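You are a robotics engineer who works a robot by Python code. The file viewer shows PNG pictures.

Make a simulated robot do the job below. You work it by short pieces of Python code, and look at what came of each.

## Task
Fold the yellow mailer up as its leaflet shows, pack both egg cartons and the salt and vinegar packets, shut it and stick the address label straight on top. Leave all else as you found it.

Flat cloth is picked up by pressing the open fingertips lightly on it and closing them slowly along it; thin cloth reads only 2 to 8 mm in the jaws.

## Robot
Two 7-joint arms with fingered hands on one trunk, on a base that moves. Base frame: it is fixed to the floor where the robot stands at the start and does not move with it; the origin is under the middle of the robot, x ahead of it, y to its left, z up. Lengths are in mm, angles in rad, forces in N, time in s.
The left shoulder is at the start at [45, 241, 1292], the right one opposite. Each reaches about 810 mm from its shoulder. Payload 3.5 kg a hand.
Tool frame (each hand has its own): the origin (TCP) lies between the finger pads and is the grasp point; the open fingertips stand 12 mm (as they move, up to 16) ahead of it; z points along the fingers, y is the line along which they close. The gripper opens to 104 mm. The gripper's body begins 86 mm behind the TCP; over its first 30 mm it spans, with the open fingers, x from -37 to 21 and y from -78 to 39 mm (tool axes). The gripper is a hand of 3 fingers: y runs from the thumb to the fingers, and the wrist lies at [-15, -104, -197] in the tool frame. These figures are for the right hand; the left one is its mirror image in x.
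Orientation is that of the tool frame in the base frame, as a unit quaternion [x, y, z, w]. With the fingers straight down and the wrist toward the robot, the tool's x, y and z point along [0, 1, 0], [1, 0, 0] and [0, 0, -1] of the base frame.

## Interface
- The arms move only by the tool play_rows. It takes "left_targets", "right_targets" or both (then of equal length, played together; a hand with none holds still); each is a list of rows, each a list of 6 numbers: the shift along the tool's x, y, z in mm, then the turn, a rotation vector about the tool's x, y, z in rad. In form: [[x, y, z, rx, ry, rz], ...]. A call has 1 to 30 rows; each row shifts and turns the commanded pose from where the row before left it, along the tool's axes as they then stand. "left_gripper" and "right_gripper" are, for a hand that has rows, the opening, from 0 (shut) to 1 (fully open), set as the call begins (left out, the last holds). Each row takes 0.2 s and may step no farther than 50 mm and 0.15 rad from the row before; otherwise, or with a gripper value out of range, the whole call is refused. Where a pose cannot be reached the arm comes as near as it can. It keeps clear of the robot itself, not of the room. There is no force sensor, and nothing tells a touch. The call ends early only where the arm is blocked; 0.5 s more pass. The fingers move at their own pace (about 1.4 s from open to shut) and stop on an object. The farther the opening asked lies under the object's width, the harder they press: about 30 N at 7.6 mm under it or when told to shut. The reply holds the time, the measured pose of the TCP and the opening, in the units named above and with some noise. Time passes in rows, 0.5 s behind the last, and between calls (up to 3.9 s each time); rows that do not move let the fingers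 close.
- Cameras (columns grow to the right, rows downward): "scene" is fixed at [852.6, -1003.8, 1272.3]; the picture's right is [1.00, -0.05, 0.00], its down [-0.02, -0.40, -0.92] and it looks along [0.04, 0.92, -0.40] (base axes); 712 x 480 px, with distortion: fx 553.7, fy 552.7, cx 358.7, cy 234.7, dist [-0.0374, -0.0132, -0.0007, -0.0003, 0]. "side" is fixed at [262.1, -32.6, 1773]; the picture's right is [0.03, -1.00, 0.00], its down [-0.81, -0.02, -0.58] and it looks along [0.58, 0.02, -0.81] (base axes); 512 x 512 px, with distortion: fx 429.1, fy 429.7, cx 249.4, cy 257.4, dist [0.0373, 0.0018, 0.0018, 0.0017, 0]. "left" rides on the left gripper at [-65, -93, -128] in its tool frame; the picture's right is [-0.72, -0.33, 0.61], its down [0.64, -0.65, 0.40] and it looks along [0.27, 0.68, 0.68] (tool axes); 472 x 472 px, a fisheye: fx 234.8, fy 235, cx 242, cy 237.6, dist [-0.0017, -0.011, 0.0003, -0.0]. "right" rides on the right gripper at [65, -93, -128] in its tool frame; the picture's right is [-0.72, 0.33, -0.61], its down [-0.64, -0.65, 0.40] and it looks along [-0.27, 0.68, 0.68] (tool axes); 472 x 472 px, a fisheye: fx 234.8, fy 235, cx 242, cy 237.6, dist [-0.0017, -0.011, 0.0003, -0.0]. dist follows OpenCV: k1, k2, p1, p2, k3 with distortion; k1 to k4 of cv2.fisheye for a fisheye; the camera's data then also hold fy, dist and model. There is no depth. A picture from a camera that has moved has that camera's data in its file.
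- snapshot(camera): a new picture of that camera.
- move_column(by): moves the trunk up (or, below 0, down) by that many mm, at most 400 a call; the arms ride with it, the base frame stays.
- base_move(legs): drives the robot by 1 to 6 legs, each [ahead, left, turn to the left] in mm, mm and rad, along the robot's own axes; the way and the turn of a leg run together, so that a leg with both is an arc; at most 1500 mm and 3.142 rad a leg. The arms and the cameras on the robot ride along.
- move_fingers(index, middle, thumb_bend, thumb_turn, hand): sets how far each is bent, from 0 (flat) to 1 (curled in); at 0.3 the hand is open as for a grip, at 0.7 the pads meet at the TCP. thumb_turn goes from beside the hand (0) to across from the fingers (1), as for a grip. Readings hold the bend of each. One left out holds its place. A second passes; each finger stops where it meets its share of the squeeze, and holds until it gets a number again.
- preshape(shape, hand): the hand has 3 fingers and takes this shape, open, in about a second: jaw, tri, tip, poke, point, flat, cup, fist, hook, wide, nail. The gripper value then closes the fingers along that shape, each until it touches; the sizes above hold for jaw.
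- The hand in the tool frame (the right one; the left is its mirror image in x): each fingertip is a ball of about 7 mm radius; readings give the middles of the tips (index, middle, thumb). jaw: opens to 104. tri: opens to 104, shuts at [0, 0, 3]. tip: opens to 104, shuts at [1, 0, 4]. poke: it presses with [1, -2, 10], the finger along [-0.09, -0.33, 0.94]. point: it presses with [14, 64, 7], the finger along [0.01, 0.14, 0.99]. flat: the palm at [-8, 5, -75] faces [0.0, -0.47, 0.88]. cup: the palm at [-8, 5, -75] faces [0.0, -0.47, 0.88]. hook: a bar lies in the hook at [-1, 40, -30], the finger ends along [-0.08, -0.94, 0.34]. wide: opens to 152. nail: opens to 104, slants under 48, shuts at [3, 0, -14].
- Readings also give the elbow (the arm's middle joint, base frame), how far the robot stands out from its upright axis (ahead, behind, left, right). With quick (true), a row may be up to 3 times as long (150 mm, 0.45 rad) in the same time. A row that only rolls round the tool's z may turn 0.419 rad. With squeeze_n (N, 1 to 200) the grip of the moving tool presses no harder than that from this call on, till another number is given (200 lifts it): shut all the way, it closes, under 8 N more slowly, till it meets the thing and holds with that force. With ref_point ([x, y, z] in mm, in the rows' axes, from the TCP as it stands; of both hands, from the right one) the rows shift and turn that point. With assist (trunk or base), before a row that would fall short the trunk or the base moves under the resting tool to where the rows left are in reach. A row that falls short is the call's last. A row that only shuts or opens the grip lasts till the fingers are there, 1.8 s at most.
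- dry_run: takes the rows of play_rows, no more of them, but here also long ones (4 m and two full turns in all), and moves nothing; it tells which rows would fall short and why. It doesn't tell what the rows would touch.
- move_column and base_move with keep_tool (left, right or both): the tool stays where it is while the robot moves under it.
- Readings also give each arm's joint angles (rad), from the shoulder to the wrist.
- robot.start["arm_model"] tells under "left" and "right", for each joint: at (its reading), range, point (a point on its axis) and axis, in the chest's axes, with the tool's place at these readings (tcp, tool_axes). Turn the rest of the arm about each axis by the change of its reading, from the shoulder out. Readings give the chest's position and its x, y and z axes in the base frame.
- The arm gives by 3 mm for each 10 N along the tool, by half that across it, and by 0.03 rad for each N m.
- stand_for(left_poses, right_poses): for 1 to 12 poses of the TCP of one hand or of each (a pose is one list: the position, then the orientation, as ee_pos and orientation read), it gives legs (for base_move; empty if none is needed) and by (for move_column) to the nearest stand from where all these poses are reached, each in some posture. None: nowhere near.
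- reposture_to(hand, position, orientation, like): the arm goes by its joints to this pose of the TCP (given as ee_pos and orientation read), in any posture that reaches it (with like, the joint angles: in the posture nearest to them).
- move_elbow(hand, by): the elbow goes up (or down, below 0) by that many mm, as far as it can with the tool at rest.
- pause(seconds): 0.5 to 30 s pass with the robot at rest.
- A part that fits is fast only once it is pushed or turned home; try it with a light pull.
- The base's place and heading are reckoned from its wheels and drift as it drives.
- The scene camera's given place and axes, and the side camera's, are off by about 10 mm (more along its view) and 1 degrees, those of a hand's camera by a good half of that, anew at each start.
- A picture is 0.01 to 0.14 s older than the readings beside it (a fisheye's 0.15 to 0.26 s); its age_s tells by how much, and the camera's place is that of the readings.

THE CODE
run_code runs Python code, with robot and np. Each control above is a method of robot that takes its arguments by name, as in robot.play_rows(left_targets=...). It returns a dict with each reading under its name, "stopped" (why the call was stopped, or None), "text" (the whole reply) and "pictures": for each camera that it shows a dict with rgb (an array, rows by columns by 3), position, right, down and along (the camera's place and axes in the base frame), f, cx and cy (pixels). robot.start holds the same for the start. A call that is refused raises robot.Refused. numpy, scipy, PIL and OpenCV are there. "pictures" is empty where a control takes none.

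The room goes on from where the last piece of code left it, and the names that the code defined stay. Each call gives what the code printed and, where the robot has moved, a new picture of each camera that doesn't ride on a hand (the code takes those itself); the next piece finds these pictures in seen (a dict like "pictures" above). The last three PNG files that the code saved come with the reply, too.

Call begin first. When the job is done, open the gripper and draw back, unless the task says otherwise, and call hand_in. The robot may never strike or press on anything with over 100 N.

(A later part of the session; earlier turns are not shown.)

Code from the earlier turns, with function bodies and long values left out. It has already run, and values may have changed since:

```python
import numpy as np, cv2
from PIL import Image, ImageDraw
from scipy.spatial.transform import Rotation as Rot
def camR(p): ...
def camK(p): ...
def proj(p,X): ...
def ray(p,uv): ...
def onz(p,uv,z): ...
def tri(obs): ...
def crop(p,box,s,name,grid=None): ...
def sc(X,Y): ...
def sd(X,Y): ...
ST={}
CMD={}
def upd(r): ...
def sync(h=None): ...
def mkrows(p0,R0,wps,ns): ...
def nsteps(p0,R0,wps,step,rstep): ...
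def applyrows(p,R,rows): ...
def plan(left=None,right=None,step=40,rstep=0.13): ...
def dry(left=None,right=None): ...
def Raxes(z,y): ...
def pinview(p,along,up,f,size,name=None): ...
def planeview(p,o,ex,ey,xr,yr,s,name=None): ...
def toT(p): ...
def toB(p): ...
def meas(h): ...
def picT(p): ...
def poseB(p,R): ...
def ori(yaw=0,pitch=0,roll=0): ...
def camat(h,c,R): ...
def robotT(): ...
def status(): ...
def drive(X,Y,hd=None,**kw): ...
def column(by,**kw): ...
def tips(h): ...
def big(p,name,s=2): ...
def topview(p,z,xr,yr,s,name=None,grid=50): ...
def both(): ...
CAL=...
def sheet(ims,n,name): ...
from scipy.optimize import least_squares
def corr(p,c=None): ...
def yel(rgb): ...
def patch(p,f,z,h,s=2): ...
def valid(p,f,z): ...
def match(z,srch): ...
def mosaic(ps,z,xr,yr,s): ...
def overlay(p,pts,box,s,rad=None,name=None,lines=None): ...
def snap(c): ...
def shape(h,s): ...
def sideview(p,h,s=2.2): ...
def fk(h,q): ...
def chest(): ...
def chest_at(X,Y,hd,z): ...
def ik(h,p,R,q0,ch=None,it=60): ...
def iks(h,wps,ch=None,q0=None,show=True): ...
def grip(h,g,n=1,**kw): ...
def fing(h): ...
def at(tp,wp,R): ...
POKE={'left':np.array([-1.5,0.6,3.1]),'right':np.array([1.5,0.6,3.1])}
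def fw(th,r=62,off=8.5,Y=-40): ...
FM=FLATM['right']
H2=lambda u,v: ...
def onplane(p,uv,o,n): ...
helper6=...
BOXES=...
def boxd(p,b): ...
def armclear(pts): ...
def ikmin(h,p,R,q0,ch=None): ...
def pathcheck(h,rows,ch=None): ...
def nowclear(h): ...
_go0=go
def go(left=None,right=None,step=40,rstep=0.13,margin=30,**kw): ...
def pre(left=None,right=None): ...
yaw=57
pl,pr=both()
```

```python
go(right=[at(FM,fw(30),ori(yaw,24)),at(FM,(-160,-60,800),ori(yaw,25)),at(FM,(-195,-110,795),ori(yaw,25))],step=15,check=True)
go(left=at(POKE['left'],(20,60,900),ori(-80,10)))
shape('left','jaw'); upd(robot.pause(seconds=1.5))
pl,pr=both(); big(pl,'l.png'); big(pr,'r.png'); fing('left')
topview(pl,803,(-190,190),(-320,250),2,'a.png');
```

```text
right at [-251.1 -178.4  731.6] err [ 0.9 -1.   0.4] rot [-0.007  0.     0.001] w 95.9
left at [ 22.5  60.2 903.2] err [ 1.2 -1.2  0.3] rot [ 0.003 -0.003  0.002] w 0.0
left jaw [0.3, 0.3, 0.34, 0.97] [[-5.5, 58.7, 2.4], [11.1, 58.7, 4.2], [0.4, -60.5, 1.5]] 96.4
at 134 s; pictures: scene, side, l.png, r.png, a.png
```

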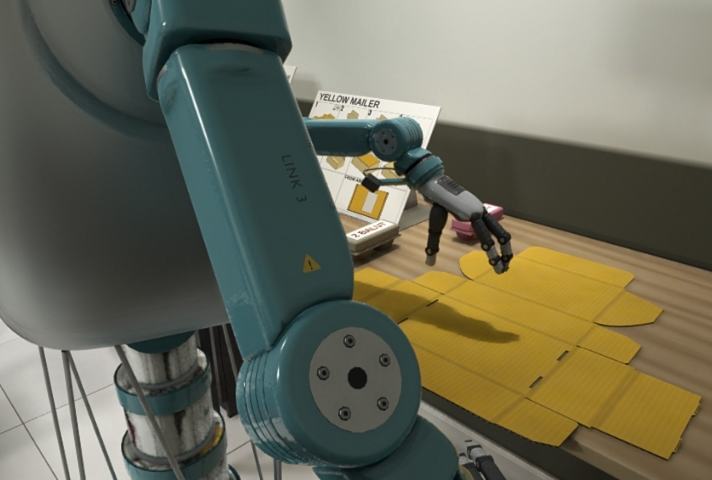

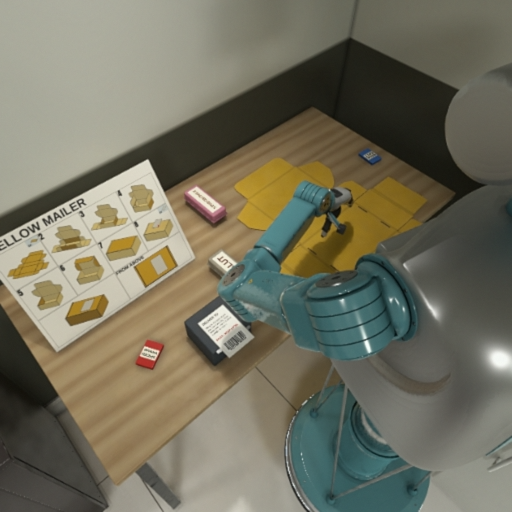

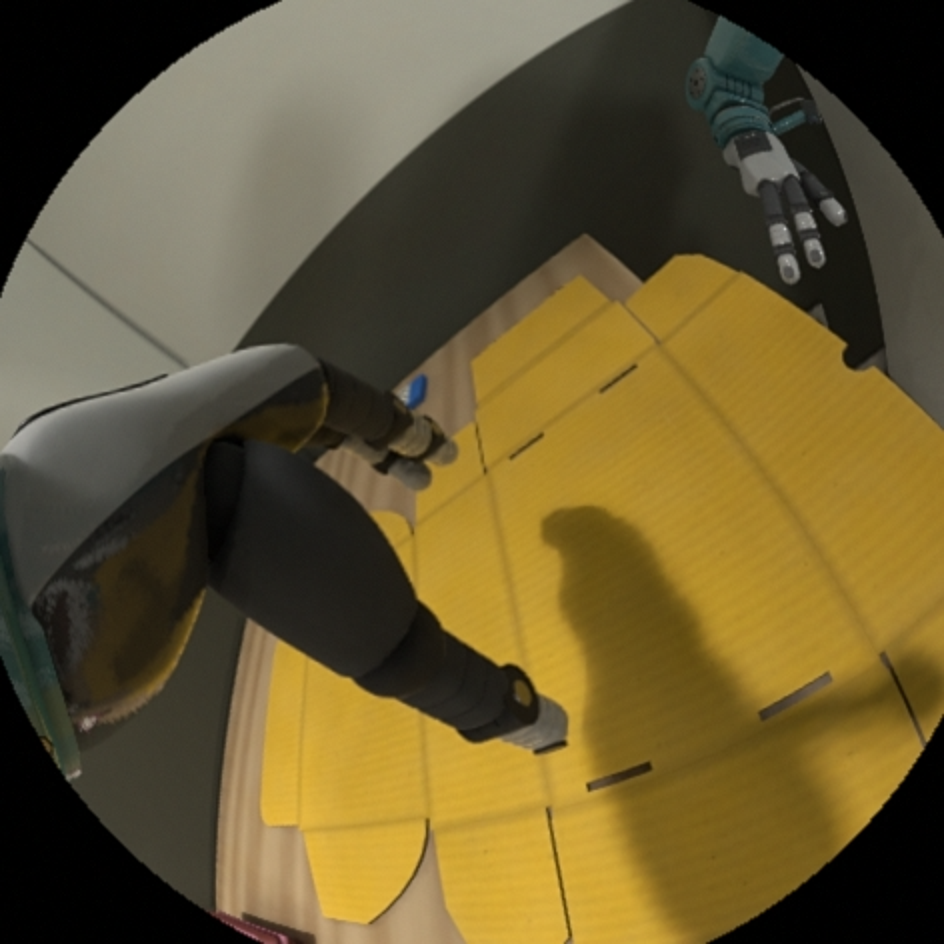

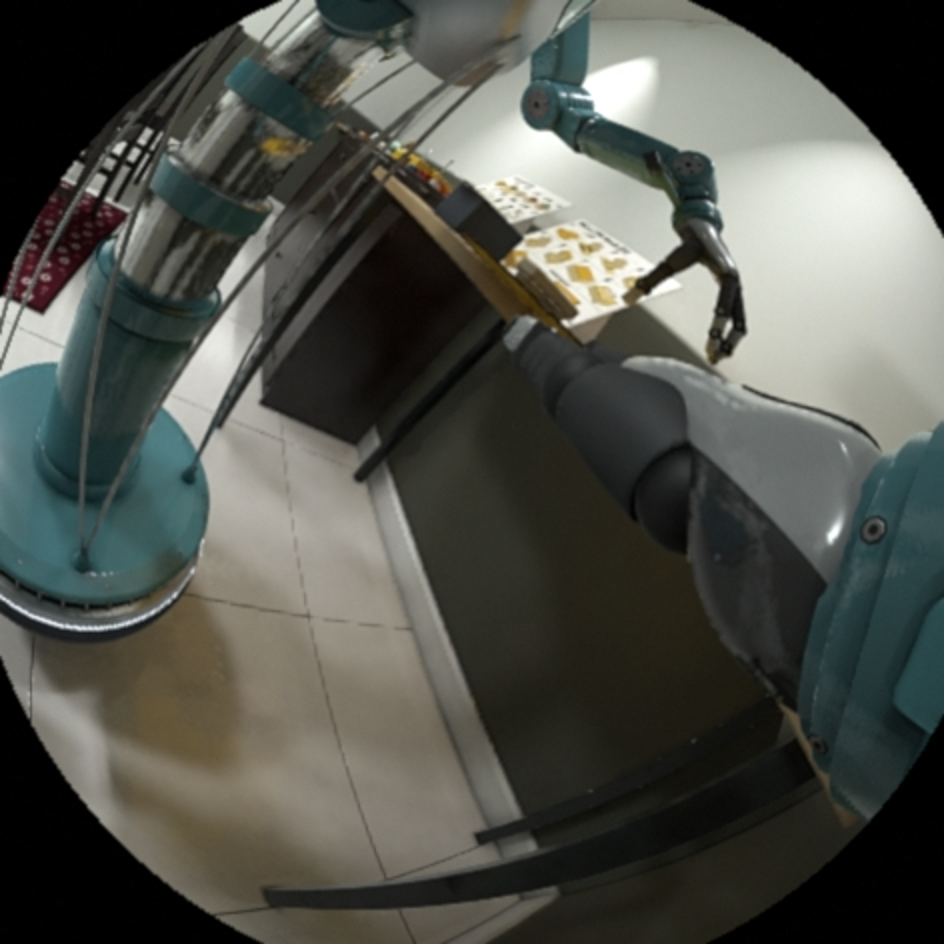

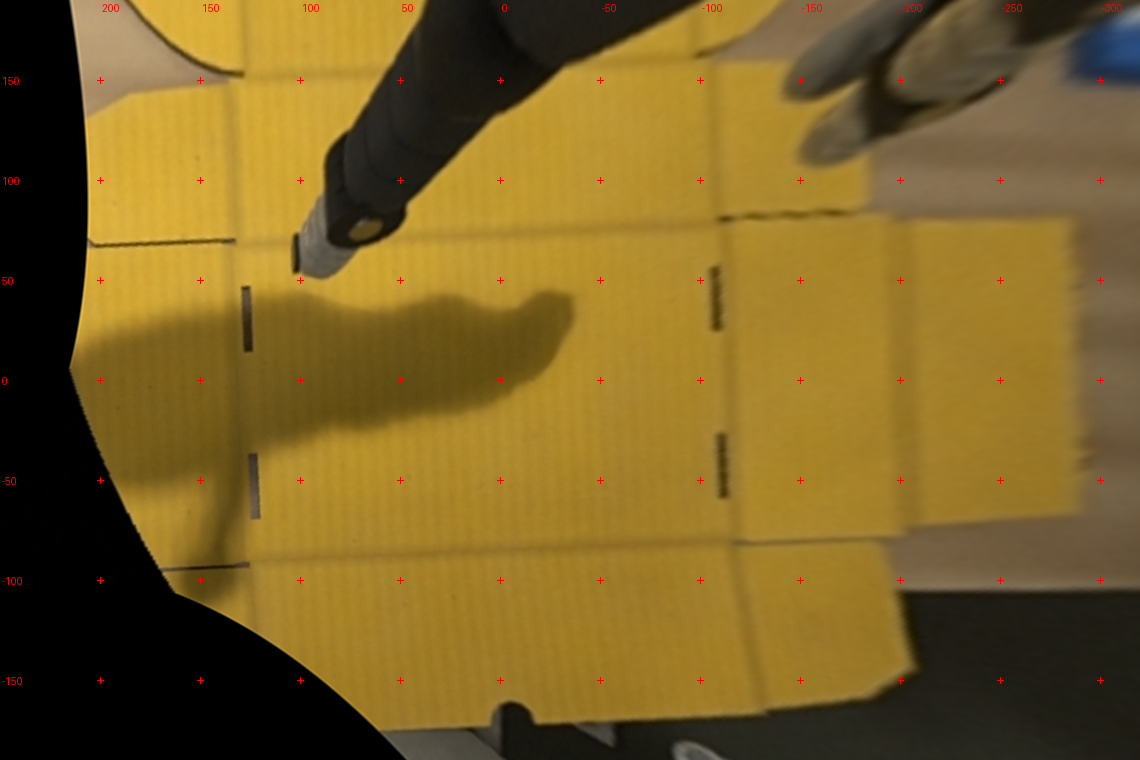

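```python
cs=[corr(p) for p in CAL]
def bmosaic(ps,pose,xr,yr,s,z=802.8):
    c,sn=np.cos(np.radians(pose[2])),np.sin(np.radians(pose[2])); ex=np.array([c,sn,0]); ey=np.array([-sn,c,0]); o=np.array([pose[0],pose[1],z])
    acc=0;wt=0
    xs=np.arange(-xr[1],-xr[0],1/s); ys=np.arange(-yr[1],-yr[0],1/s)
    u,v=np.meshgrid(ys,xs); X=o-u.reshape(-1,1)*ey-v.reshape(-1,1)*ex
    for p in ps:
        im=planeview(p,o,-ey,-ex,(-yr[1],-yr[0]),(-xr[1],-xr[0]),s).astype(float)
        d=np.linalg.norm(X-p['position'],axis=1).reshape(u.shape)
        ok=((im[...,0]-im[...,2])>25).astype(np.uint8)
        ok=cv2.erode(cv2.morphologyEx(ok,cv2.MORPH_CLOSE,np.ones((25,25))),np.ones((31,31)))
        w=cv2.GaussianBlur(ok.astype(float),(0,0),4)*(300/d)**10+1e-9
        acc=acc+im*w[...,None]; wt=wt+w
    im=Image.fromarray((acc/wt[...,None]).astype(np.uint8)); d=ImageDraw.Draw(im)
    for x in range(int(np.ceil(xr[0]/10))*10,xr[1],10):
        d.text((2,(xr[1]-x)*s-5),str(x),fill=(255,0,0))
        for y in range(int(np.ceil(yr[0]/10))*10,yr[1],10):
            U,V=(yr[1]-y)*s,(xr[1]-x)*s; d.ellipse([U-1,V-1,U+1,V+1],fill=(255,0,0))
            if x==int(np.ceil(xr[0]/10))*10: d.text((U-8,2),str(y),fill=(255,0,0))
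    return im
bmosaic(cs,(-9.7,9.5,0.45),(-170,175),(90,305),4.5).save('a.png')
bmosaic(cs,(-9.7,9.5,0.45),(150,405),(-200,200),3.5).save('b.png')
```

```text
at 134 s; pictures: a.png, b.png
```

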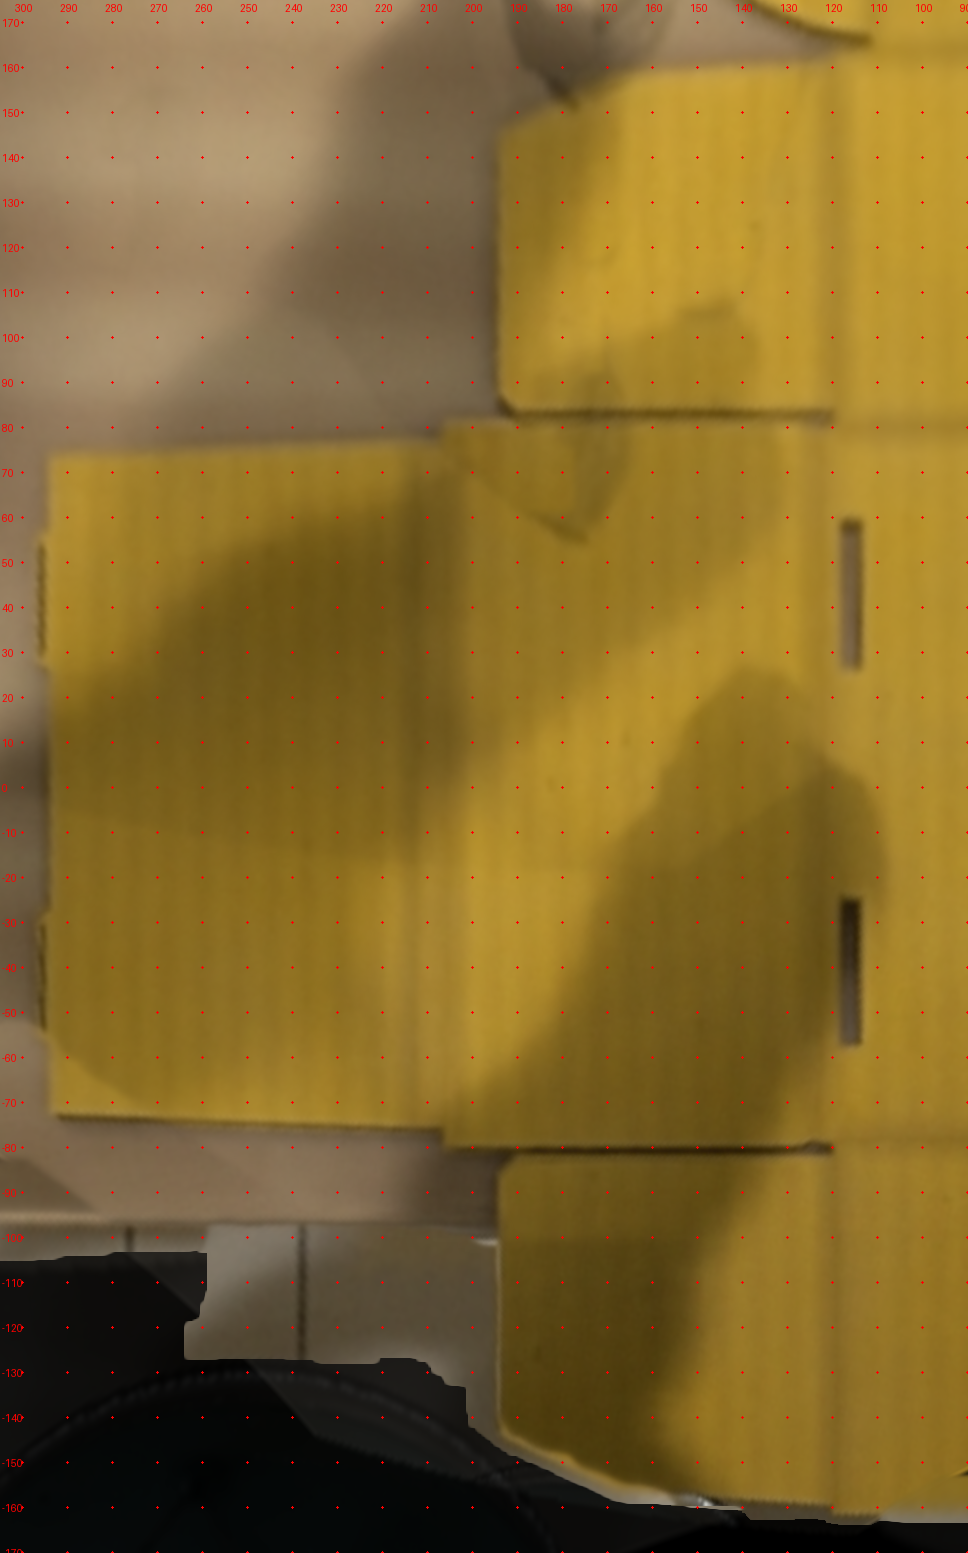

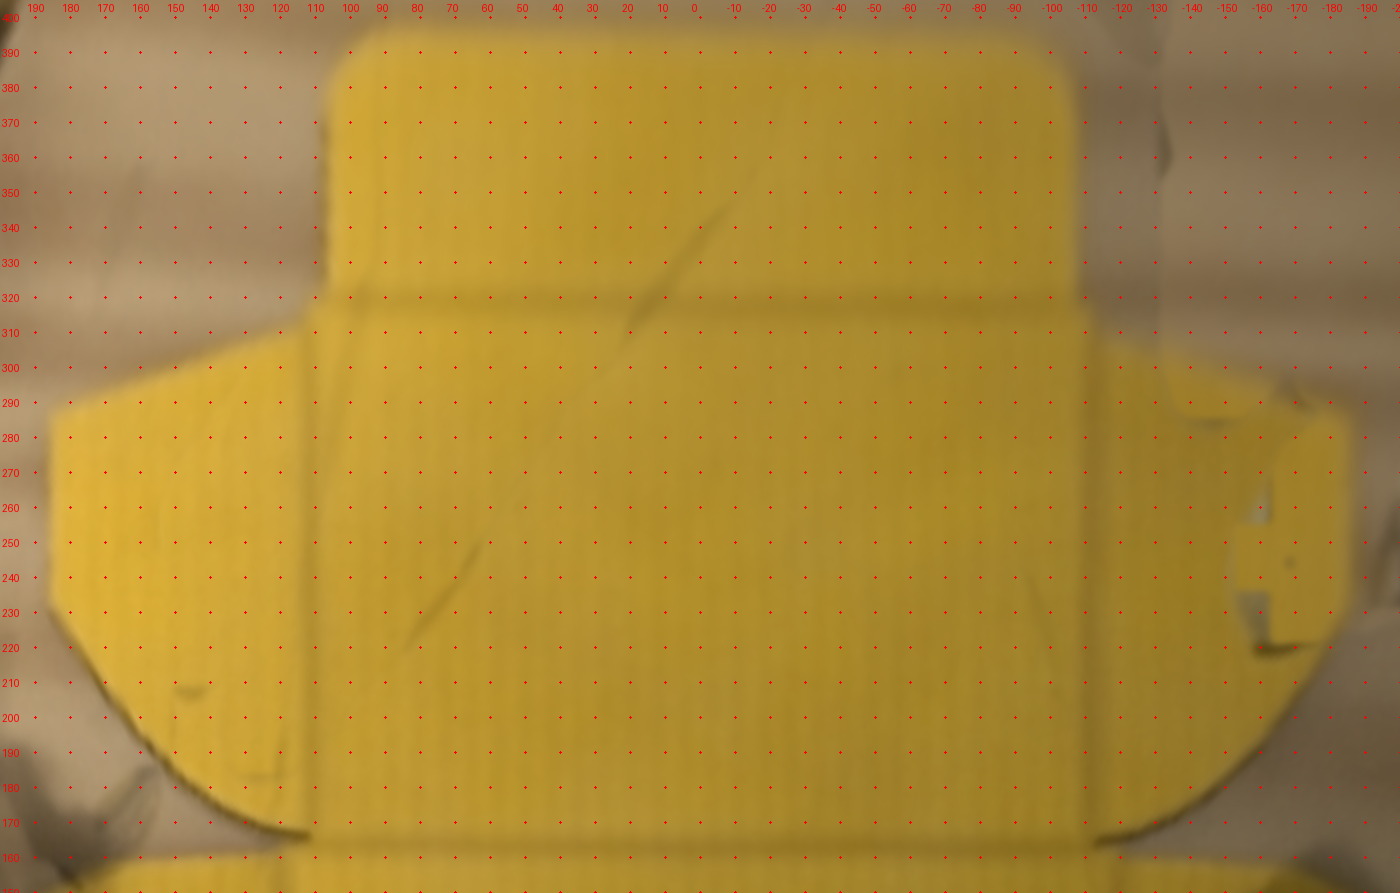

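```python
helper7 = r'''
ZT=800.0; TH=2.8
def mir(P,sx=1,sy=1): return [(sx*x,sy*y) for x,y in P]
EAR=[(82,120),(82,191),(85,194),(144,194),(157,168),(159.5,120)]
WING=[(164,112),(167,125),(174,138),(190,158),(210,172),(230,186),(287,186),(311,112)]
# name: parent, hinge point, hinge axis (positive = fold up/in), outline
PAN={'base':(None,None,None,[(-79,-124),(-79,124),(79,124),(79,-124)]),
 'F':('base',(-79,0),(0,1),[(-79,-120),(-162.5,-120),(-162.5,-11),(-155,-8),(-152,0),(-155,8),(-162.5,11),(-162.5,120),(-79,120)]),
 'B':('base',(79,0),(0,-1),[(79,-120),(163,-120),(163,120),(79,120)]),
 'lid':('B',(163,0),(0,-1),[(163,-112),(318,-112),(318,112),(163,112)]),
 'tuck':('lid',(318,0),(0,-1),[(318,-107),(380,-107),(391,-103),(395,-92),(395,92),(391,103),(380,107),(318,107)])}
for n,s in (('L',1),('R',-1)):
    PAN['eF'+n]=('F',(0,120*s),(s,0),mir(EAR,-1,s)); PAN['eB'+n]=('B',(0,120*s),(s,0),mir(EAR,1,s))
    PAN['w'+n]=('lid',(0,112*s),(s,0),mir(WING,1,s))
    PAN['o'+n]=('base',(0,124*s),(s,0),mir([(-80.5,124),(-80.5,206),(80.5,206),(80.5,124)],1,s))
    PAN['s'+n]=('o'+n,(0,206*s),(s,0),mir([(-76.5,206),(-76.5,213.5),(76.5,213.5),(76.5,206)],1,s))
    PAN['i'+n]=('s'+n,(0,213.5*s),(s,0),mir([(-76.5,213.5),(-73.5,294),(-55,294),(-55,297),(-28,297),(-28,294),(28,294),(28,297),(55,297),(55,294),(73.5,294),(76.5,213.5)],1,s))
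SLOTS=[mir([(25,113.5),(58,113.5),(58,118.5),(25,118.5)],a,b) for a in (1,-1) for b in (1,-1)]
BX=dict(X=-9.0,Y=9.5,yaw=0.45,Z=0,pitch=0,roll=0,**{k:0. for k in PAN if k not in('base','sL','sR')})
def frames(b=None):
    b=b or BX
    R0=Rot.from_euler('ZYX',[b['yaw'],b['pitch'],b['roll']],degrees=True).as_matrix()
    T={'base':(R0,np.array([b['X'],b['Y'],ZT+TH+b['Z']]))}
    for n,(par,hp,ax,_) in PAN.items():
        if par is None: continue
        a=b['i'+n[1]]/2 if n in('sL','sR','iL','iR') else b[n]
        Rp,tp=T[par]; Ri=cv2.Rodrigues(np.array([*ax,0.])*np.radians(a))[0]; h=np.array([*hp,HZ])
        T[n]=(Rp@Ri,tp+Rp@(h-Ri@h))
    return T
HZ=-TH/2
def bp(n,x,y,z=0,b=None,**kw):
    """point given in flat-blank coords (z=0: inner face) on panel n"""
    b=dict(b or BX); b.update(kw); R,t=frames(b)[n]; return R@np.array([x,y,z],float)+t
def polys(b=None,z=0):
    T=frames(b); return {n:np.array([[x,y,z] for x,y in PAN[n][3]])@T[n][0].T+T[n][1] for n in PAN}
def samples(b,cam,names=None,ds=6):
    """points on the outlines of the face turned to the camera, with tangents"""
    T=frames(b); out=[]
    for n in (names or PAN):
        R,t=T[n]; z=0 if (cam-t)@R[:,2]>0 else -TH
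        for P in [PAN[n][3]]+(SLOTS if n=='base' else []):
            P=np.array(P,float)
            for a,c in zip(P,np.roll(P,-1,0)):
                L=np.linalg.norm(c-a); k=max(1,int(L/ds))
                for i in range(k):
                    q=a+(c-a)*(i+.5)/k; out.append((n,np.array([*q,z]),np.array([*(c-a)/L,0])))
    return out
from matplotlib.path import Path as MPath
'''
try:
    import matplotlib
except Exception as e:
    print('no mpl'); helper7=helper7.replace("from matplotlib.path import Path as MPath","")
helper7+=r'''
def inpoly(P,q):
    P=np.array(P,float); x,y=q[:,0:1],q[:,1:2]; a=P; c=np.roll(P,-1,0)
    cond=((a[:,1]>y)!=(c[:,1]>y))&(x<(c[:,0]-a[:,0])*(y-a[:,1])/(c[:,1]-a[:,1]+1e-12)+a[:,0])
    return cond.sum(1)%2==1
def visible(b,cam,X,own):
    T=frames(b); vis=np.ones(len(X),bool)
    for n in PAN:
        R,t=T[n]; c=(cam-t)@R+[0,0,TH/2]; x=(X-t)@R+[0,0,TH/2]
        cross=(c[2]*x[:,2]<0)&(np.abs(x[:,2])>2.5)&(own!=n)
        s=c[2]/(c[2]-x[:,2]+1e-12); q=c[:2]+s[:,None]*(x[:,:2]-c[:2])
        vis&=~(cross&inpoly(PAN[n][3],q))
    return vis
def world(b,S):
    T=frames(b); X=np.zeros((len(S),3)); D=X.copy()
    for i,(n,q,d) in enumerate(S):
        R,t=T[n]; X[i]=R@q+t; D[i]=R@d
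    return X,D
def show(p,name=None,b=None,s=2,box=None,pts=(),ds=4):
    b=b or BX; H,W=p['rgb'].shape[:2]; box=box or (0,0,W,H)
    im=crop(p,box,s,None); d=ImageDraw.Draw(im)
    S=samples(b,p['position'],ds=ds); X,_=world(b,S); v=visible(b,p['position'],X,np.array([a[0] for a in S]))
    v&=((X-p['position'])@p['along'])>0.2*np.linalg.norm(X-p['position'],axis=1)
    for uv in (proj(p,X[v])+.5-np.array(box[:2]))*s: d.rectangle([uv[0]-.5,uv[1]-.5,uv[0]+.5,uv[1]+.5],fill=(0,0,255))
    for Q in pts:
        uv=(proj(p,Q)[0]+.5-np.array(box[:2]))*s; r=7/np.linalg.norm(Q-p['position'])*p['f']*s
        d.ellipse([uv[0]-r,uv[1]-r,uv[0]+r,uv[1]+r],outline=(255,0,0))
    if name: im.save(name)
    return im
def fitpts(keys,obs,b=None,apply=True):
    """obs: (picture, panel, (x,y[,z]), pixel)"""
    b=dict(b or BX)
    def res(x):
        bb=dict(b); bb.update(zip(keys,x)); T=frames(bb)
        return np.concatenate([proj(p,T[n][0]@np.array([*q,0][:3],float)+T[n][1])[0]-uv for p,n,q,uv in obs]+[(np.array(x)-[b[k] for k in keys])*0.003])
    s=least_squares(res,[b[k] for k in keys]); out={k:round(float(v),1) for k,v in zip(keys,s.x)}
    print(out,'res',np.abs(s.fun[:2*len(obs)]).max().round(1))
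    if apply: BX.update(out)
    return out
def edgeimg(p):
    a=cv2.GaussianBlur(p['rgb'].astype(np.float32),(0,0),0.7)+4
    Y=(a[...,0]-a[...,2])/(a[...,0]+a[...,2]); Lm=np.log(a[...,0]+a[...,1])
    return Y,Lm
def fit(keys,ps,names=None,srch=(8,5,3,2),apply=True,b=None,verbose=True):
    from scipy.ndimage import map_coordinates as mc
    b=dict(b or BX); E=[edgeimg(p) for p in ps]
    for w in srch:
        D=[]
        for p,(Y,Lm) in zip(ps,E):
            S=samples(b,p['position'],names); X,T_=world(b,S); v=visible(b,p['position'],X,np.array([a[0] for a in S]))
            v&=((X-p['position'])@p['along'])>0.3*np.linalg.norm(X-p['position'],axis=1)
            uv=proj(p,X); t=proj(p,X+T_)-uv; t/=np.linalg.norm(t,axis=1)[:,None]+1e-9; nn=t[:,::-1]*[1,-1]
            H,W=Y.shape; v&=(uv[:,0]>w+2)&(uv[:,0]<W-w-2)&(uv[:,1]>w+2)&(uv[:,1]<H-w-2)
            if p['model']=='fisheye': v&=np.hypot(uv[:,0]-242,uv[:,1]-237)<252-w
            o=np.arange(-w,w+.01,.25); G=uv[:,None,:]+o[None,:,None]*nn[:,None,:]
            def sm(I,off): 
                return sum(mc(I,[(G+off*nn[:,None,:]+k*t[:,None,:])[...,1],(G+off*nn[:,None,:]+k*t[:,None,:])[...,0]],order=1,mode='nearest') for k in(-1.5,0,1.5))/3
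            ya,yb,y0=sm(Y,-1.3),sm(Y,1.3),sm(Y,0); la,lb,l0=sm(Lm,-1.3),sm(Lm,1.3),sm(Lm,0)
            yel_=np.maximum(sm(Y,-2.2),sm(Y,2.2))>0.5
            hand=np.minimum(sm(Y,-2.2),sm(Y,2.2))<HANDY
            sc_=(np.abs(ya-yb)*2+np.abs(la-lb)*0.6+np.maximum(la+lb-2*l0,0)*1.5)*yel_*(~hand)
            sc_=np.minimum(sc_,10)*np.exp(-0.5*(o/w)**2)
            k=sc_.argmax(1); m=sc_.max(1); v&=(m>0.05)&(k>0)&(k<len(o)-1)
            D.append((p,[s for s,a in zip(S,v) if a],(uv+o[k][:,None]*nn)[v],nn[v],np.minimum(m[v],0.25)/0.25))
        def res(x):
            bb=dict(b); bb.update(zip(keys,x))
            return np.concatenate([((proj(p,world(bb,S)[0])-uv)*nn).sum(1)*wt for p,S,uv,nn,wt in D if len(S)]+[(np.array(x)-[b[k] for k in keys])*0.05])
        s=least_squares(res,[b[k] for k in keys],loss='cauchy',f_scale=max(0.6,w/4),max_nfev=15); b.update(zip(keys,map(float,s.x)))
    out={k:round(b[k],1) for k in keys}
    if verbose: print(out,'n',len(s.fun),'med',np.median(np.abs(s.fun)).round(2))
    if apply: BX.update(out)
    return out
HANDY=-1
'''
open('helper7.py','w').write(helper7); exec(helper7)
fit(['X','Y','yaw'],cs[2:6])
BX.update(F=8,yaw=1.8,X=-6,Y=9); fit(['X','Y','yaw','F'],[pl]); show(pl,'a.png')
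ch=chest(); 
for dz in (0,-80):
    c2=(ch[0]+[0,0,dz],ch[1])
    iks('left',[(np.array([115,41,813.]),ori(-90,0,0)),(np.array([115,41,813.]),ori(-90,0,-12)),(np.array([115,41,813.]),ori(-90,0,12))],c2)
print(ori(-90,0,12).apply([0,0,-1]))
```

```text
no mpl
{'X': -9.1, 'Y': 8.7, 'yaw': 0.4} n 4366 med 0.24
{'X': -5.8, 'Y': 8.2, 'yaw': 2.5, 'F': 7.1} n 937 med 0.24
left [115.  41. 813.] err 35.9 q [ 1.02 -0.22 -1.21  0.35  1.51 -0.77 -1.08] elb [ -77.  329. 1132.] wr [ 104.  155. 1008.]
left [115.  41. 813.] err 73.6 q [ 1.02 -0.19 -1.15  0.35  1.58 -0.94 -1.06] elb [ -73.  335. 1130.] wr [ 112.  167. 1005.]
left [115.  41. 813.] err 0.0 q [ 1.02 -0.16 -1.34  0.51  1.35 -0.58 -0.91] elb [ -72.  343. 1125.] wr [  89.  145. 1009.]
left [115.  41. 813.] err 0.0 q [ 1.15 -0.11 -1.24  0.62  1.44 -0.88 -0.82] elb [ -45.  353. 1078.] wr [ 130.  145. 1010.]
left [115.  41. 813.] err 27.4 q [ 1.23 -0.33 -1.07  0.05  1.64 -1.06 -1.15] elb [ -67.  294. 1114.] wr [ 148.  155. 1002.]
left [115.  41. 813.] err 1699.0 q [ 2.95 -0.38 -0.64  0.05  2.01 -1.99 -2.98] elb [-272.  343. 1480.] wr [-221.  229. 1731.]
[-0.208 -0.     0.978]
at 134 s; pictures: a.png
```

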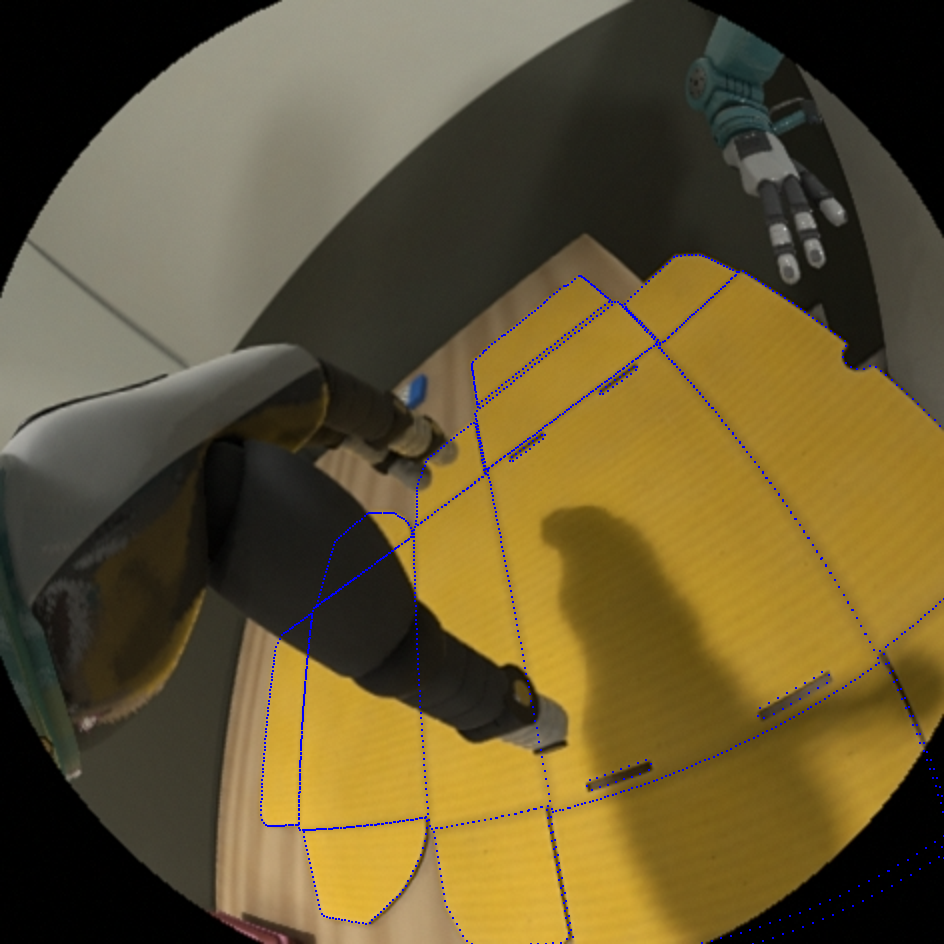

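```python
c2=chest_at(-360,200,-15,1293)
iks('right',[CMD['right']],c2); iks('left',[CMD['left'],(np.array([115,45,813.]),ori(-85,0,-12))],c2)
drive(-362,203,None,keep_tool='both'); status(); print(nowclear('right'),nowclear('left'))
pl,pr=both(); fit(['X','Y','yaw','F'],[pl])
```

```text
right [-252. -177.  731.] err 0.0 q [-0.31  0.54  0.19  1.15  1.81 -1.4  -2.17] elb [-487. -180. 1043.] wr [-336. -335.  866.]
left [ 21.  61. 903.] err 0.0 q [ 0.7   0.42 -1.13  1.79  0.75 -0.87 -0.01] elb [ -58.  470. 1067.] wr [  12.  199. 1079.]
left [115.  45. 813.] err 0.0 q [ 0.97 -0.02 -1.13  0.56  1.54 -0.91 -0.94] elb [ -28.  327. 1115.] wr [ 162.  154. 1003.]
t 137.8 robot -367 202 -14.6 chest [-344.  195. 1292.]
left [ 22.   61.6 903.5] z [ 0.04 -0.17 -0.99] y [ 0.17 -0.97  0.17] w 96.4 elb [ -65.  471. 1071.] q [0.709, 0.405, -1.126, 1.768, 0.764, -0.869, -0.031]
right [-251.7 -178.4  731.3] z [ 0.23  0.35 -0.91] y [0.49 0.76 0.42] w 95.9 elb [-494. -204. 1057.] q [-0.312, 0.648, 0.019, 1.155, 1.983, -1.283, -2.199]
(79.25618106051297, 'microwave') (113.86440440481076, 'printer')
{'X': -5.8, 'Y': 8.2, 'yaw': 2.3, 'F': 8.4} n 945 med 0.25
at 141 s; pictures: scene, side
```

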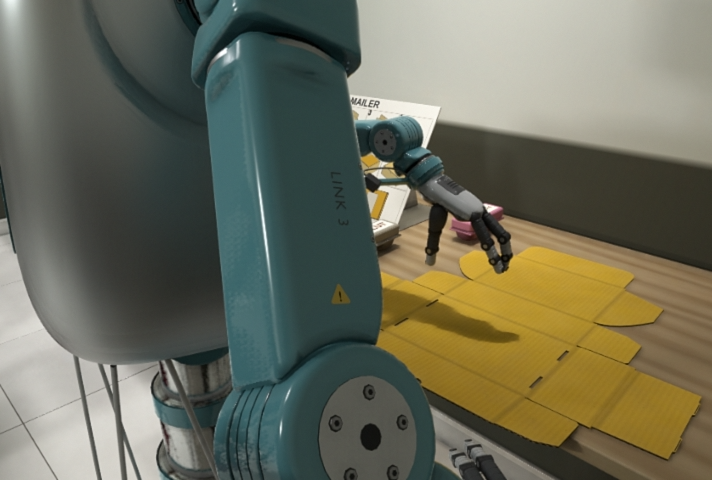

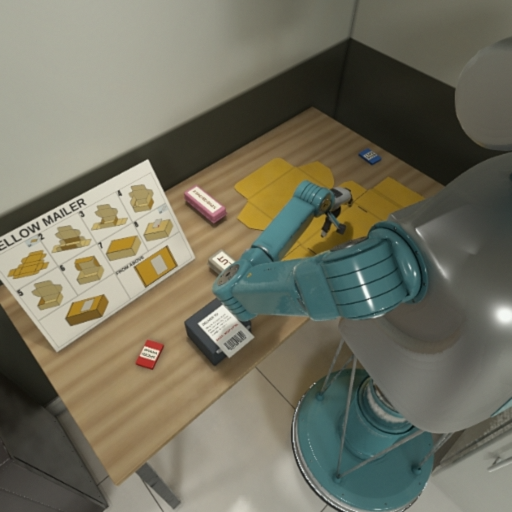

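```python
def presspose(h,xy,yaw,roll,z):
    tp=np.array(ST[h+'_fingertips'],float)
    best=None
    for pt in np.arange(-8,8,0.1):
        R_=ori(yaw,pt,roll); w=R_.apply(tp); d=abs(w[2,2]-w[:2,2].min())
        if best is None or d<best[0]: best=(d,R_,w)
    _,R_,w=best
    return (np.array([xy[0],xy[1],z-w[:,2].min()]),R_)
go(left=[presspose('left',(112,45),-85,-12,860),presspose('left',(112,45),-85,-12,820)],check=True)
go(left=presspose('left',(112,45),-85,-12,805.5),step=5); print(tips('left').round(1),ST['left_fingertips'],toT(ST['left_elbow']))
def cpath(a,r=45,y=-10,F=12):
    # tip under the front wall while the base turns up by a about the back hinge
    b=dict(BX,F=F); q=bp('F',-79-r,y,-TH-7,b); h=bp('base',79,y,HZ,b); ax=frames(b)['base'][0][:,1]
    return h+Rot.from_rotvec(ax*np.radians(a)).apply(q-h)
w=[at(FM,(-195,-90,785),ori(57,25)),at(FM,(-135,-15,785),ori(57,25))]+[at(FM,cpath(a),ori(57-a*0.1,25)) for a in range(0,81,10)]
print([cpath(a).round() for a in (0,30,60,80)])
pre(right=w)
go(right=w[:6],step=15); print(toT(ST['right_elbow']).round(),nowclear('right'))
pl,pr=both(); big(pl,'l.png'); big(pr,'r.png');print(tips('left').round(1))
```

```text
left at [112.8  45.2 824.9] err [0.8 0.2 0.8] rot [-0.001 -0.002  0.003] w 96.4
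left at [112.7  44.9 813.6] err [ 0.7 -0.1  4. ] rot [-0.011 -0.005  0.002] w 95.9
[[112.1 -14.1 815.4]
 [127.8 -11.9 811.6]
 [105.9 105.  809.7]] [[-5.5, 58.7, 2.4], [10.8, 57.7, 2.8], [-1.2, -60.6, 1.1]] [ -38.509  326.741 1106.5  ]
[array([-130.,   -7.,  803.]), array([-102.,   -6.,  904.]), array([-27.,  -3., 978.]), array([  39.,    0., 1002.])]
right ((54.677497096193974, 'microwave'), np.float64(5.672796820218805e-13), array([-410., -232., 1057.]), array([ 0.06,  0.7 , -0.24,  1.96,  1.47, -0.91, -0.92]))
every row is in reach
right at [-161.8  -69.1  840.3] err [ 0.8  0.9 -0.2] rot [-0.005 -0.003  0.006] w 95.9
right clearance now (54.841274877412275, 'microwave') [-516. -202. 1071.]
[-516. -202. 1071.] (54.841274877412275, 'microwave')
[[111.9 -14.5 815.7]
 [127.9 -14.8 811.6]
 [106.6 102.  811. ]]
at 154 s; pictures: scene, side, l.png, r.png
```

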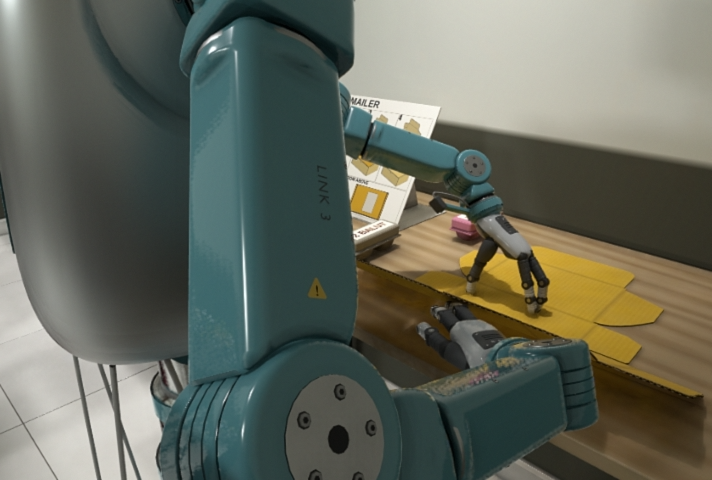

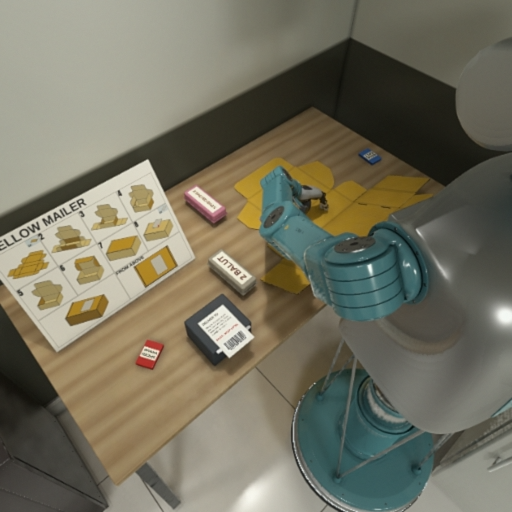

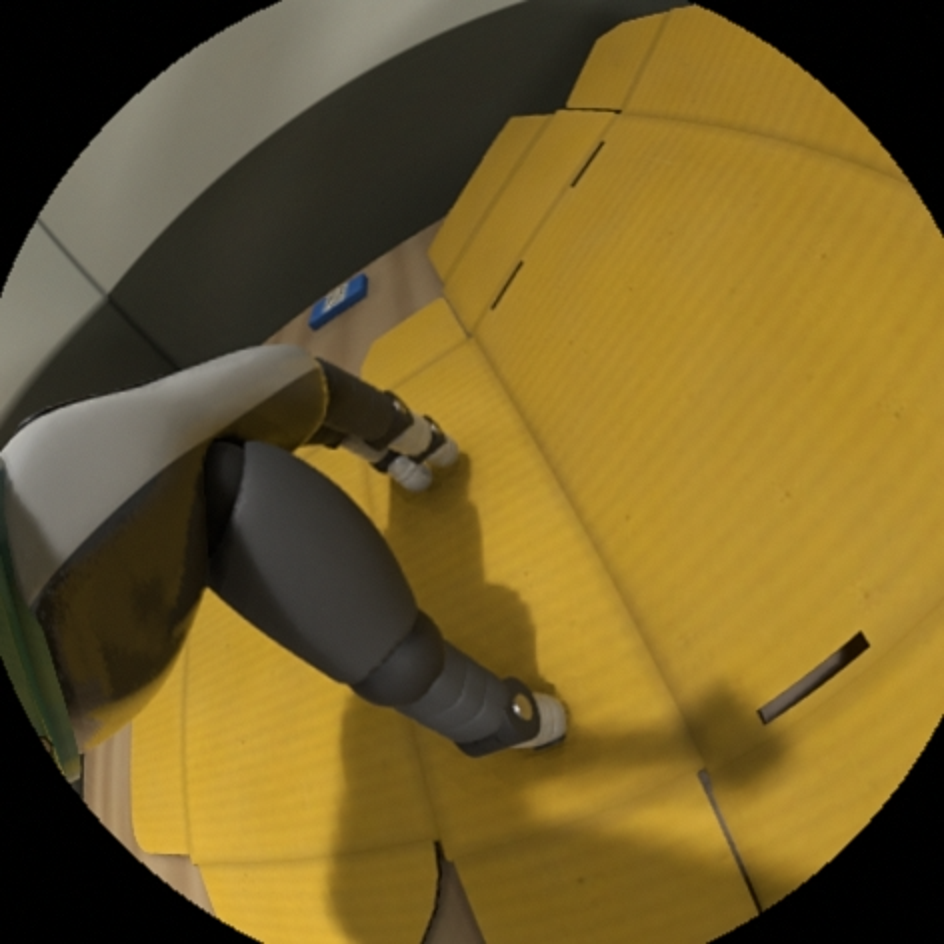

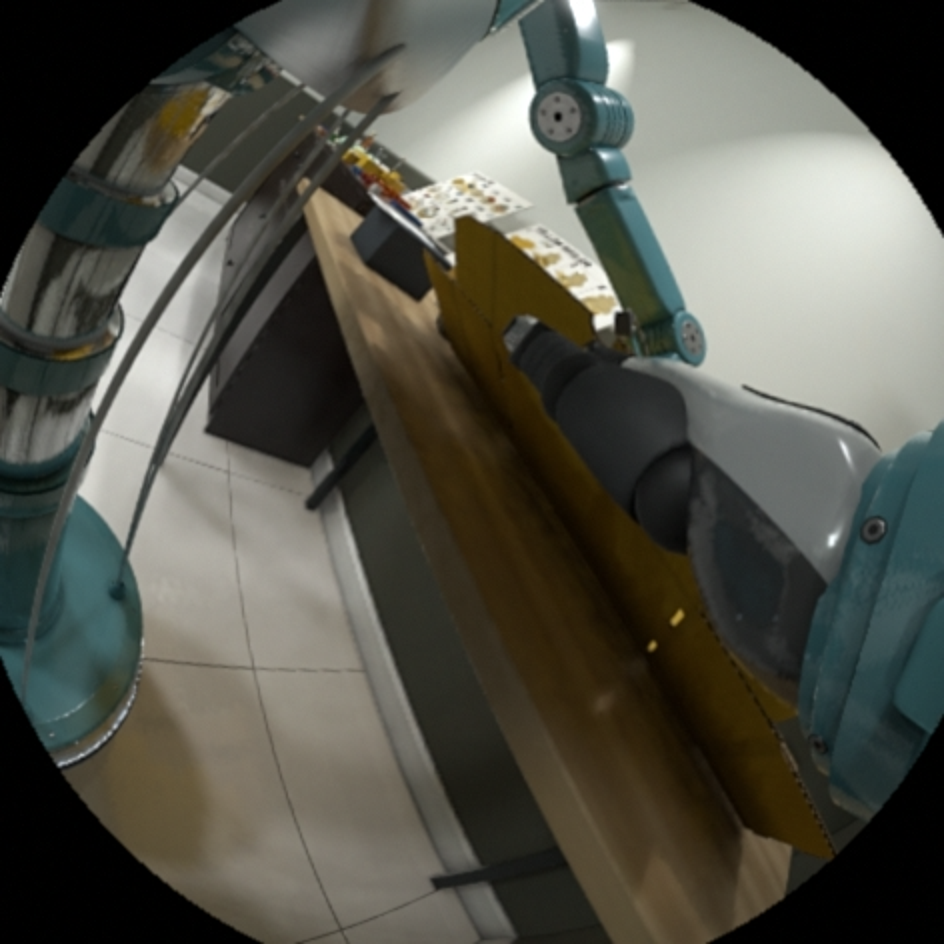

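```python
go(right=w[6:8]+[at(FM,cpath(57,r=35),ori(51,25))],step=15); print(toT(ST['right_elbow']).round(),nowclear('right'))
pl,pr=both(); big(pr,'r.png');print(tips('left').round(1))
def tiltb(a,F):
    b=dict(BX); h=bp('base',79,0,HZ,BX); ax=frames(BX)['base'][0][:,1]
    c=h+Rot.from_rotvec(ax*np.radians(a)).apply(bp('base',0,0,0,BX)-h)
    b.update(X=c[0],Y=c[1],Z=c[2]-ZT-TH,pitch=a,B=a,F=F); return b
show(pl,'l.png',tiltb(57,15));
```

```text
right at [-96.2 -62.8 899.6] err [ 0.4  1.2 -0.2] rot [-0.001 -0.009  0.01 ] w 95.9
[-472. -225. 1068.] (97.95617296106866, 'microwave')
[[112.2 -14.9 815.9]
 [128.3 -14.1 811.1]
 [106.9 101.6 811.2]]
at 161 s; pictures: scene, side, r.png, l.png
```

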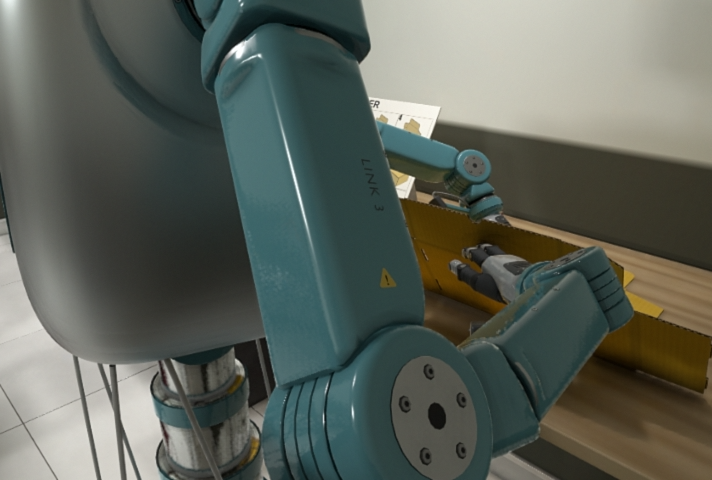

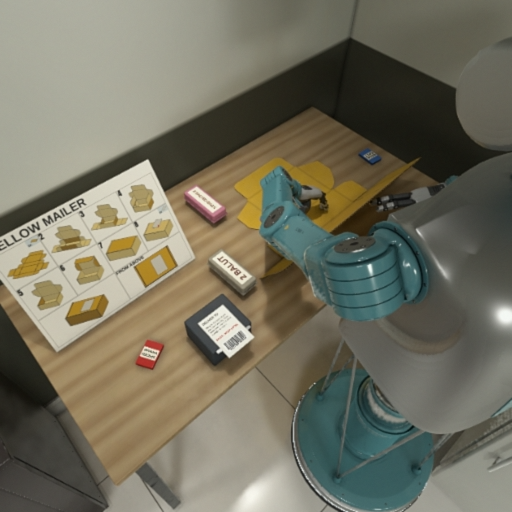

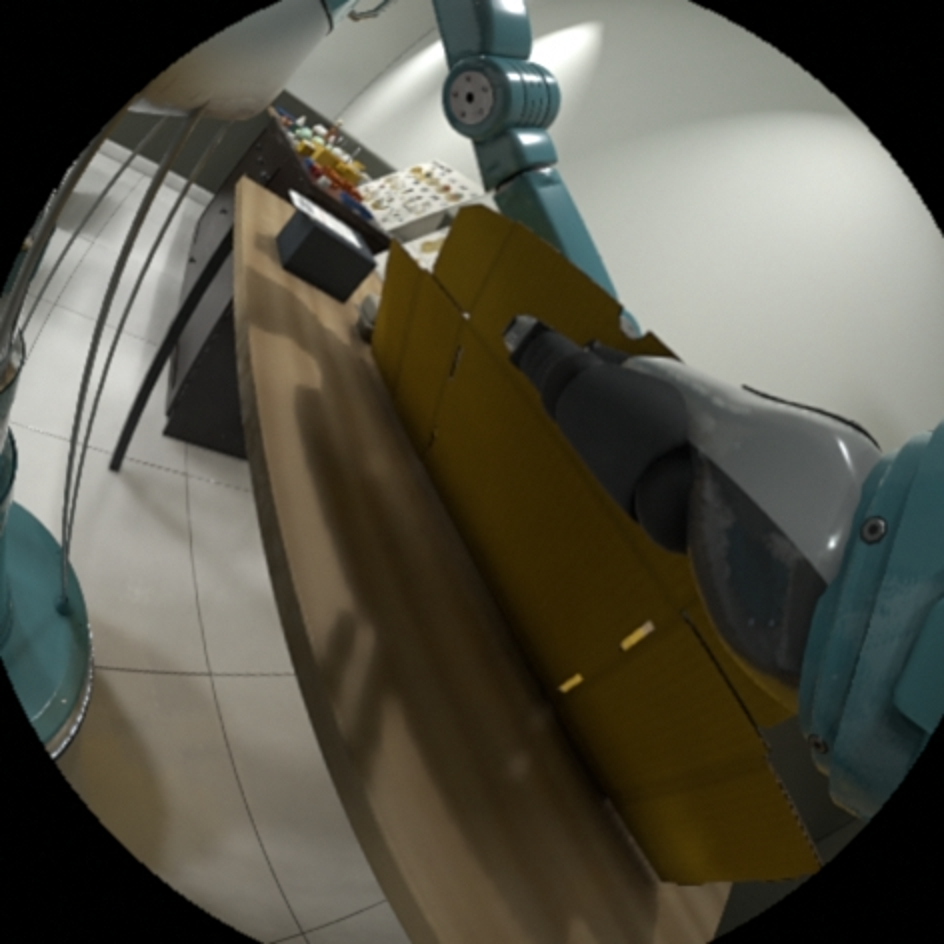

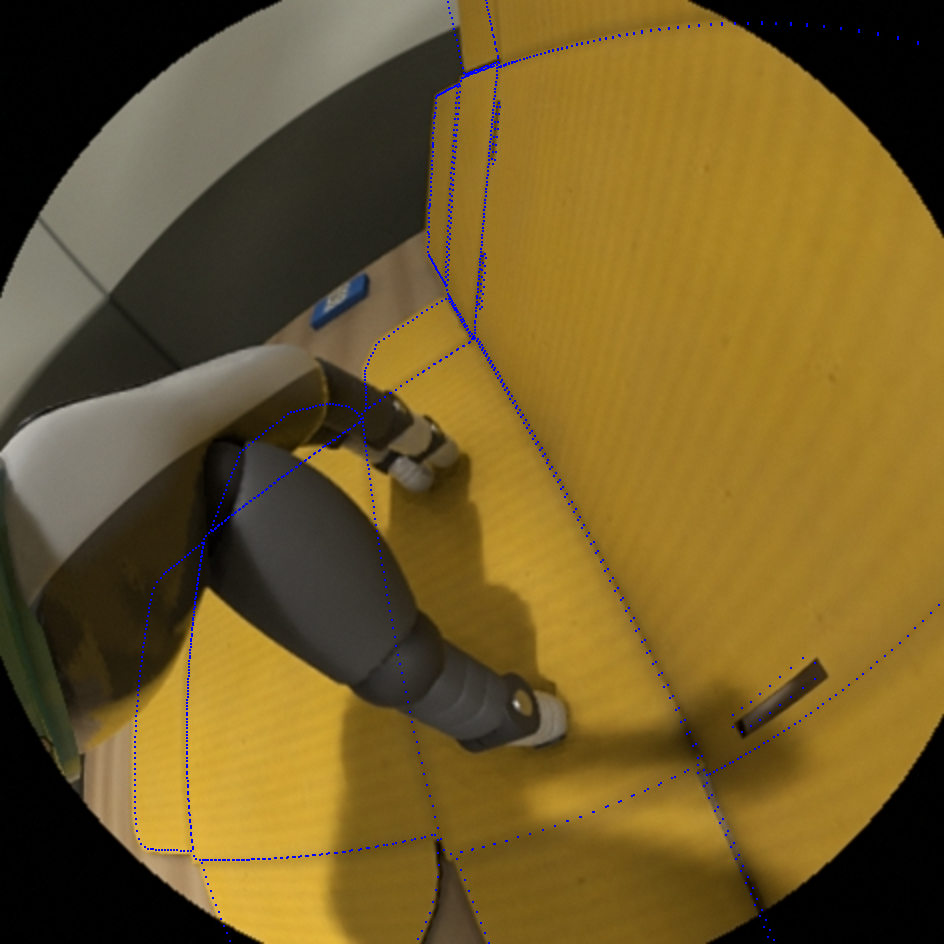

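```python
print(pl['position'])
go(right=[at(FM,cpath(a,r=35),ori(50,25)) for a in (63,69,75)],step=10)
pl,pr=both(); show(pl,'l.png',tiltb(75,15)); show(pr,'r.png',tiltb(75,15))
go(right=[at(FM,cpath(a,r=35),ori(57-a*0.1,25)) for a in (65,55,45,35,25)],step=15)
pl,pr=both(); big(pl,'a.png')
```

```text
[ 64.253 134.974 941.634]
right at [-42.4 -59.6 924.2] err [-0.   1.  -0.6] rot [-0.003 -0.005  0.008] w 95.9
right at [-161.4  -69.7  818. ] err [ 1.   0.8 -0.8] rot [ 0.004 -0.004  0.002] w 95.9
at 176 s; pictures: scene, side, l.png, r.png, a.png
```

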